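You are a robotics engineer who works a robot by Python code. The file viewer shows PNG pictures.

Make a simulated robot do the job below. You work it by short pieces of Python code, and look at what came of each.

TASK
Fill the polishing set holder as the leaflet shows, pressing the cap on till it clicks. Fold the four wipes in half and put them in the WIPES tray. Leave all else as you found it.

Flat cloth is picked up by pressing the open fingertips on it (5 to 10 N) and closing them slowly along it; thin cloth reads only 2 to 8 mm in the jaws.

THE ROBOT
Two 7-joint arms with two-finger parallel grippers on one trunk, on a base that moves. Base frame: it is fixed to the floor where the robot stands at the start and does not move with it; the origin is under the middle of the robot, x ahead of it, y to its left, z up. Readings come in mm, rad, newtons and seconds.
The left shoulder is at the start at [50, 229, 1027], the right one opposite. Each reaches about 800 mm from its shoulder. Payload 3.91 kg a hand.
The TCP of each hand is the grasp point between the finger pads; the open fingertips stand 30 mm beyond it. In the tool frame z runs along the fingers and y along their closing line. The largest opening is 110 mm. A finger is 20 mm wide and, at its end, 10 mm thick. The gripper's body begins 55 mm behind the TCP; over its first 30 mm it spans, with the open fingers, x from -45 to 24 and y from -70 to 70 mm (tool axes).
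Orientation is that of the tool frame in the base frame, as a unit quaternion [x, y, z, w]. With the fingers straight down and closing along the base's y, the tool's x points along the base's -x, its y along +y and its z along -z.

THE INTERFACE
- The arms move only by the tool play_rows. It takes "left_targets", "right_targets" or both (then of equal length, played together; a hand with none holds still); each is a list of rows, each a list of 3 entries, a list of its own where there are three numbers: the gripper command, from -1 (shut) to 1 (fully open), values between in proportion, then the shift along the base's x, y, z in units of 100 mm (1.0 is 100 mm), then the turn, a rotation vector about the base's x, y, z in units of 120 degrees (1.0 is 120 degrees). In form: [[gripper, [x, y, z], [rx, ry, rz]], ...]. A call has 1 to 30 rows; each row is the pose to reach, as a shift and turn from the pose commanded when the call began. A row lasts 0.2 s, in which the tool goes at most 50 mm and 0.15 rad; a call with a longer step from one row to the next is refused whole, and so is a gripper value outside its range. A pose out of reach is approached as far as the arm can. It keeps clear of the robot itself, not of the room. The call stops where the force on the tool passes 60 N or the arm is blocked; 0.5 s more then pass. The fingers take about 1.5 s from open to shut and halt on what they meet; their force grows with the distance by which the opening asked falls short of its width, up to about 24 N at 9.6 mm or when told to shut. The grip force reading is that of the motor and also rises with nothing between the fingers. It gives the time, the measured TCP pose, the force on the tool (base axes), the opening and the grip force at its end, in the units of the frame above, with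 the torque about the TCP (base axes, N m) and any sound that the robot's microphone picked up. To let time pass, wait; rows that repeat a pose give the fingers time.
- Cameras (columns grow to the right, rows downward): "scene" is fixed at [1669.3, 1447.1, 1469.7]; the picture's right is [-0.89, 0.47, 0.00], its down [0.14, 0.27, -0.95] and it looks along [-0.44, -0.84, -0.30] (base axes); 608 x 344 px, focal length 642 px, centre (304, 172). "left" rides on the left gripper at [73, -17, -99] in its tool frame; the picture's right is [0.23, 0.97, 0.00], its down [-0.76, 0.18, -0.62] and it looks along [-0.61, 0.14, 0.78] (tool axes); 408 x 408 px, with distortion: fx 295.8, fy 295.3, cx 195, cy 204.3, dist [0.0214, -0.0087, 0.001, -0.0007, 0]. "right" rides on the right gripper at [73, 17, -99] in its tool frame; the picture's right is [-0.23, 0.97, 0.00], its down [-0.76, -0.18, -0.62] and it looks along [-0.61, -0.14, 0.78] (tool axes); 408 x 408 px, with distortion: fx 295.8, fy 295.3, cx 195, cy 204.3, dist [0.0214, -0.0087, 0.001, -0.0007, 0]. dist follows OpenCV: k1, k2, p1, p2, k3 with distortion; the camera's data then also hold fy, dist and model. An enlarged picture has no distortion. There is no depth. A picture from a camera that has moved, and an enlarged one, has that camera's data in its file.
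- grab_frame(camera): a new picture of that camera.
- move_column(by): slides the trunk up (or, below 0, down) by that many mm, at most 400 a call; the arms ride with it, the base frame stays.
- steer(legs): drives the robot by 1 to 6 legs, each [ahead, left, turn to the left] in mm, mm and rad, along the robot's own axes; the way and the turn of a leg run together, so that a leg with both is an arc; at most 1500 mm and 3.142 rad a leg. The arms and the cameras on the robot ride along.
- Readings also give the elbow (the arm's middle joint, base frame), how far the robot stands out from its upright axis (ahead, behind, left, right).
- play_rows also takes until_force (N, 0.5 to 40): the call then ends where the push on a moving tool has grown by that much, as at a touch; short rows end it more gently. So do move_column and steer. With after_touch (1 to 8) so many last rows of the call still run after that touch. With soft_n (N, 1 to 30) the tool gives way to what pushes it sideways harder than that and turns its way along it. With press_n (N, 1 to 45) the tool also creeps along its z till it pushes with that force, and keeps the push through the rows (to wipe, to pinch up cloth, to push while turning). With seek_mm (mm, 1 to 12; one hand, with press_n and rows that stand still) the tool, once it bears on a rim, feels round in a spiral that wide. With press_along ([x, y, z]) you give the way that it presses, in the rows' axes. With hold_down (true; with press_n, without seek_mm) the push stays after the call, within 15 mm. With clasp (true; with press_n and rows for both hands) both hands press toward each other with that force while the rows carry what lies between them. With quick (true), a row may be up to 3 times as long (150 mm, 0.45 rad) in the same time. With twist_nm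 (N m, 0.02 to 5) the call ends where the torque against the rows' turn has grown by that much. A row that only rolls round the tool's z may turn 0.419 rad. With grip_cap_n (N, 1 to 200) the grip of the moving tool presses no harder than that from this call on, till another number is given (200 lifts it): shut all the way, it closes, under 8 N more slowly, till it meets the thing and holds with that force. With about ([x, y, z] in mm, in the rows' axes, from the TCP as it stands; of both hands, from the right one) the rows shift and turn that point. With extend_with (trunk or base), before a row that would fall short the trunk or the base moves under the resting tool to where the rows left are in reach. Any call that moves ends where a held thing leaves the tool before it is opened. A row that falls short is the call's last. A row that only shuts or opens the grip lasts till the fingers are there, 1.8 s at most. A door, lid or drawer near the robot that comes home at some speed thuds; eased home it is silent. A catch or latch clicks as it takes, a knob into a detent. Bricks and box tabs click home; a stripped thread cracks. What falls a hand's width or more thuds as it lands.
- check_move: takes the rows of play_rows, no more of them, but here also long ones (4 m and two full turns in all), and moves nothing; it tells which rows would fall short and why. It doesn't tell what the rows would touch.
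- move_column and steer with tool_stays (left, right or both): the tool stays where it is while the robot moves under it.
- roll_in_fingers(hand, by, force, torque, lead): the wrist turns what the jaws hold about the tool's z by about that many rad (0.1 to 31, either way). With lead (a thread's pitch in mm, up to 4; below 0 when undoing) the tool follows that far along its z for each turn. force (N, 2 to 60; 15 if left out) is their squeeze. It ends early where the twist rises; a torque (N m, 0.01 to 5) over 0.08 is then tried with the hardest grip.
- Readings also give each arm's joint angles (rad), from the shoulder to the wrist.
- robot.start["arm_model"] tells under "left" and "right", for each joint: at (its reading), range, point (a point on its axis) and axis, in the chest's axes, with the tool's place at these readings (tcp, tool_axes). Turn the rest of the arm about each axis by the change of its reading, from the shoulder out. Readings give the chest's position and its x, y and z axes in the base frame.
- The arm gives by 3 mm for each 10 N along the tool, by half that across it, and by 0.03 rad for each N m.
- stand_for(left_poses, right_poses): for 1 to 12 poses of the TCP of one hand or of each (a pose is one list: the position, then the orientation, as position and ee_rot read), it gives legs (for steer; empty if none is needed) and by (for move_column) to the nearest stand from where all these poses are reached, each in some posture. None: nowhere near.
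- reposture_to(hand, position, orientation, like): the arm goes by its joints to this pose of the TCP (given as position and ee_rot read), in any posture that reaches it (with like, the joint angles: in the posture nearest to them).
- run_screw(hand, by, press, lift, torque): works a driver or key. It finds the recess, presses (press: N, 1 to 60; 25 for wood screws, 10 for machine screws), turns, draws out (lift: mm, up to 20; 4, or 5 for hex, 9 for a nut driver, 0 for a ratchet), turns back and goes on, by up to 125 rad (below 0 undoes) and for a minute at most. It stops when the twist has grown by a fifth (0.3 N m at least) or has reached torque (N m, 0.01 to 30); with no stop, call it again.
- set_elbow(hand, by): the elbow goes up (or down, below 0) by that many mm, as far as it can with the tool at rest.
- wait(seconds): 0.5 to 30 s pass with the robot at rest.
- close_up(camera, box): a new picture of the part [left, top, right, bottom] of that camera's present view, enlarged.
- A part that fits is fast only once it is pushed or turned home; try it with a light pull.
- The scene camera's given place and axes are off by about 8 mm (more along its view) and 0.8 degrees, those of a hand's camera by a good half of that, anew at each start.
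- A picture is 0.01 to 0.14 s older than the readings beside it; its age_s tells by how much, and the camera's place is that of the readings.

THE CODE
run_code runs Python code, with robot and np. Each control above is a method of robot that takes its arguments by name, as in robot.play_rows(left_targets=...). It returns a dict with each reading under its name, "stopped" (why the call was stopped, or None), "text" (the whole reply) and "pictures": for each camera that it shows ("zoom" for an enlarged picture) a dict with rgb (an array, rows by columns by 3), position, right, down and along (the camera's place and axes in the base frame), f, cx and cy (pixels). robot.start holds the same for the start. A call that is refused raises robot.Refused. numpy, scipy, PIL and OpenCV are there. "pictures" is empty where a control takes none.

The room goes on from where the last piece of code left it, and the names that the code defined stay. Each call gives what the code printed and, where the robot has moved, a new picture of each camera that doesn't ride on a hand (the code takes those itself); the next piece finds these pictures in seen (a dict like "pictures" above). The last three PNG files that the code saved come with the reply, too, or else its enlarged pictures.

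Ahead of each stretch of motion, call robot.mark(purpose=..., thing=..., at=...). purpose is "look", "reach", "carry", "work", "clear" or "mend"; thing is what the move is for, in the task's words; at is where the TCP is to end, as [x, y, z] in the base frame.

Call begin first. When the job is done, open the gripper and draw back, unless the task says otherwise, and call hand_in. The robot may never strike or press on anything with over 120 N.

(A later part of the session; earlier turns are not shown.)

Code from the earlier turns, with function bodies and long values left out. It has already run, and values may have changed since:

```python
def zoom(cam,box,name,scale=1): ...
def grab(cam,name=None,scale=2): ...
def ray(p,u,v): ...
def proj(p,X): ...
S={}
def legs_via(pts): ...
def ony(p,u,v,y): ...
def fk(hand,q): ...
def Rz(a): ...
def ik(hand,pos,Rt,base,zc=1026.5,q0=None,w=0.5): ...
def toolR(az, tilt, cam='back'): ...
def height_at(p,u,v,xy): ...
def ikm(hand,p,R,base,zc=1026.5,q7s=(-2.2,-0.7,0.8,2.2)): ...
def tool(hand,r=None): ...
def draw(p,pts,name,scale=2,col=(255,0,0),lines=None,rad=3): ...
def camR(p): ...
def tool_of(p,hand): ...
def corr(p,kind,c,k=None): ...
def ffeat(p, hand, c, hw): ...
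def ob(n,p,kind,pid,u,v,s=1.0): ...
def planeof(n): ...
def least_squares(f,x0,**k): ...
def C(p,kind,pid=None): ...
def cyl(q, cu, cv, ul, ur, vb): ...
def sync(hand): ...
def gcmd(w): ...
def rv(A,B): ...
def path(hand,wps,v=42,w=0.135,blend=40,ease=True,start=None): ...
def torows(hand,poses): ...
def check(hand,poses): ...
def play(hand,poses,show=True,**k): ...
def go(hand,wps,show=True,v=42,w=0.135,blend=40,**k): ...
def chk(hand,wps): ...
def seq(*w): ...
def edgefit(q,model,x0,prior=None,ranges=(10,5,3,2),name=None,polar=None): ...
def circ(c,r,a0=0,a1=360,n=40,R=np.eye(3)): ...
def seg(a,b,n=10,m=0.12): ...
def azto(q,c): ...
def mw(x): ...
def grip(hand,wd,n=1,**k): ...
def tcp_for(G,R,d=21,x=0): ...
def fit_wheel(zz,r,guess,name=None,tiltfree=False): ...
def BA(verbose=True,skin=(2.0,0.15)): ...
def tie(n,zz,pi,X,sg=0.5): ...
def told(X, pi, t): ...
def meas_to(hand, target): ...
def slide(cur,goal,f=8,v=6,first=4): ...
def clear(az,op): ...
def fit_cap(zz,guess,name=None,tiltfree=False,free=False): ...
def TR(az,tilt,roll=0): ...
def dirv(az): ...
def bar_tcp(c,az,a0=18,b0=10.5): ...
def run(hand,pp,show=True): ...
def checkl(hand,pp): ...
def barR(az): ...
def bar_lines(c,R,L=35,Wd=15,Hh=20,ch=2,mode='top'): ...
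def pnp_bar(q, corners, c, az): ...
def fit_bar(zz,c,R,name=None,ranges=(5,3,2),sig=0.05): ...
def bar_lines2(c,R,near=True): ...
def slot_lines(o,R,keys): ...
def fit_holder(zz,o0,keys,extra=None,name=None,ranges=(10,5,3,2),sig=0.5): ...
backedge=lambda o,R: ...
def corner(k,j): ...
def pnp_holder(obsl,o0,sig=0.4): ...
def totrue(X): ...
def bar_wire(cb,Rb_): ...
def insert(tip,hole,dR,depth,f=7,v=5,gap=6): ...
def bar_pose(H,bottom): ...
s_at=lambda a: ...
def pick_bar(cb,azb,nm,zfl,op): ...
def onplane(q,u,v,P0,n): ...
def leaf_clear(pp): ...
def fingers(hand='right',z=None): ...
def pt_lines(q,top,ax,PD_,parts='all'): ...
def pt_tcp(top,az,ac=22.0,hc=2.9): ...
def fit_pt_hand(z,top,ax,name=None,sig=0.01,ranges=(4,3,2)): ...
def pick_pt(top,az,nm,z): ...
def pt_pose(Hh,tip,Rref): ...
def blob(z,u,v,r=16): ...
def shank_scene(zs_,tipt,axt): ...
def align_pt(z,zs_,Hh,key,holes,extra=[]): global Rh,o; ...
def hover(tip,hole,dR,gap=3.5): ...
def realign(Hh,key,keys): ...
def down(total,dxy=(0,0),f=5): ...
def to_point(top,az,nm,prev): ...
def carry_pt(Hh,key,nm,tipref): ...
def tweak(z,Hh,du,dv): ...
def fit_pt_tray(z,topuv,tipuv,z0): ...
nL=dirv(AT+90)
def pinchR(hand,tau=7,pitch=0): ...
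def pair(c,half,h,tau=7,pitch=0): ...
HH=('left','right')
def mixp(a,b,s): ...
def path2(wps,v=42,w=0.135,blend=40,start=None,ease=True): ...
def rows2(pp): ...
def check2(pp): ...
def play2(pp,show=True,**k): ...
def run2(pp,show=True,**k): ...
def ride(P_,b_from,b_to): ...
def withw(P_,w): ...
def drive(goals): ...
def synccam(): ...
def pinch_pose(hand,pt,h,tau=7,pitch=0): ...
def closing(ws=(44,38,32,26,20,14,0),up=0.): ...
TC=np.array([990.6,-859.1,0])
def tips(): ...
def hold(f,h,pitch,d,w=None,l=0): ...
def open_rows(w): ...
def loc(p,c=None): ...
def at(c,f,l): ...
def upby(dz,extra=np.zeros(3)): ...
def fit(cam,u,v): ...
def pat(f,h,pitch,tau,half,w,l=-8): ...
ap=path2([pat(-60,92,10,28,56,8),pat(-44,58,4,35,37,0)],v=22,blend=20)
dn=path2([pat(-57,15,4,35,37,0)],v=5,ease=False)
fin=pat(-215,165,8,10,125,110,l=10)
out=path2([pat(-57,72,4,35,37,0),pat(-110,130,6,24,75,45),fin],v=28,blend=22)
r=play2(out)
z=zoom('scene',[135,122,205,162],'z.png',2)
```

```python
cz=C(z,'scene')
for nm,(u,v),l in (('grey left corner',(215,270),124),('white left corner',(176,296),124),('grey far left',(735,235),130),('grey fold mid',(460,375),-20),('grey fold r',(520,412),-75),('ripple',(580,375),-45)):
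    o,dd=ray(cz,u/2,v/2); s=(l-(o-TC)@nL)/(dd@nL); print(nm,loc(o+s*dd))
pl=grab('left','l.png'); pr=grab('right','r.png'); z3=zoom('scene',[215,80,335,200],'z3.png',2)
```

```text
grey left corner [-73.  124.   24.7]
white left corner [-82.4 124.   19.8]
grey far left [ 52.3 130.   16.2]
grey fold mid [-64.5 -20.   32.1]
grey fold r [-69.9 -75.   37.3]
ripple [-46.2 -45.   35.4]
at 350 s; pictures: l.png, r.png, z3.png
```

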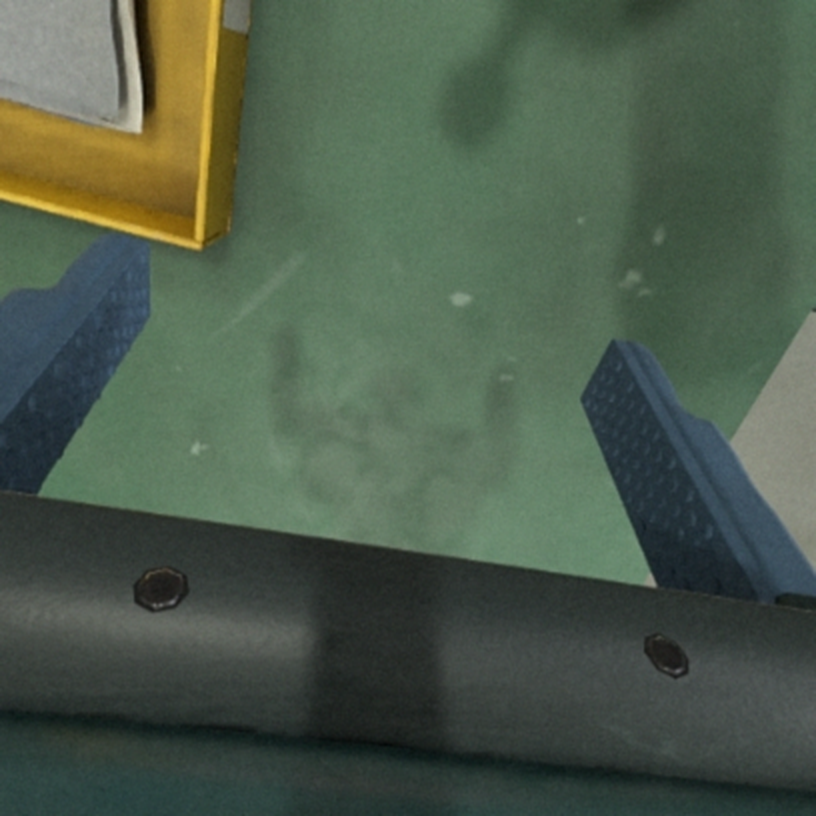

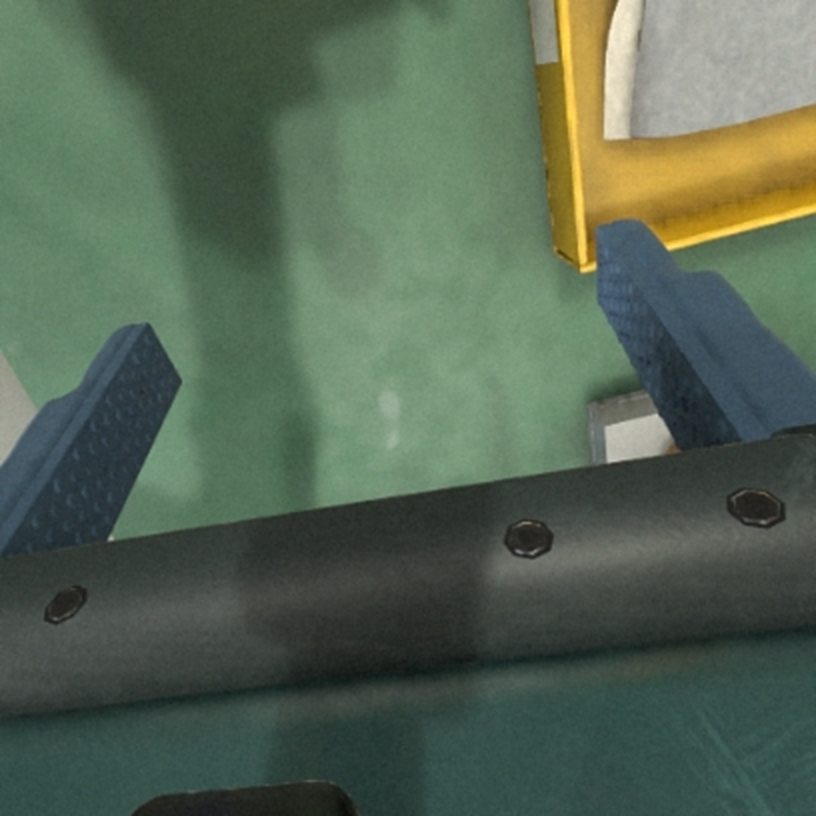

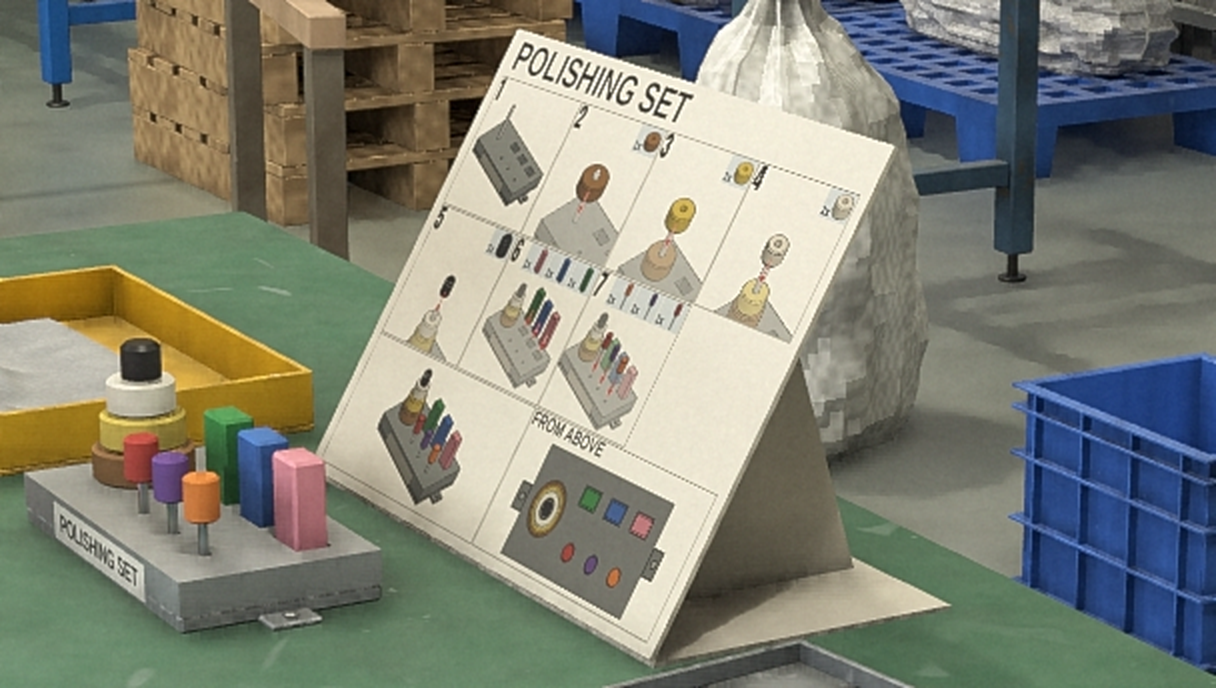

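Request:
hand_in()

```text
Handed in.
```

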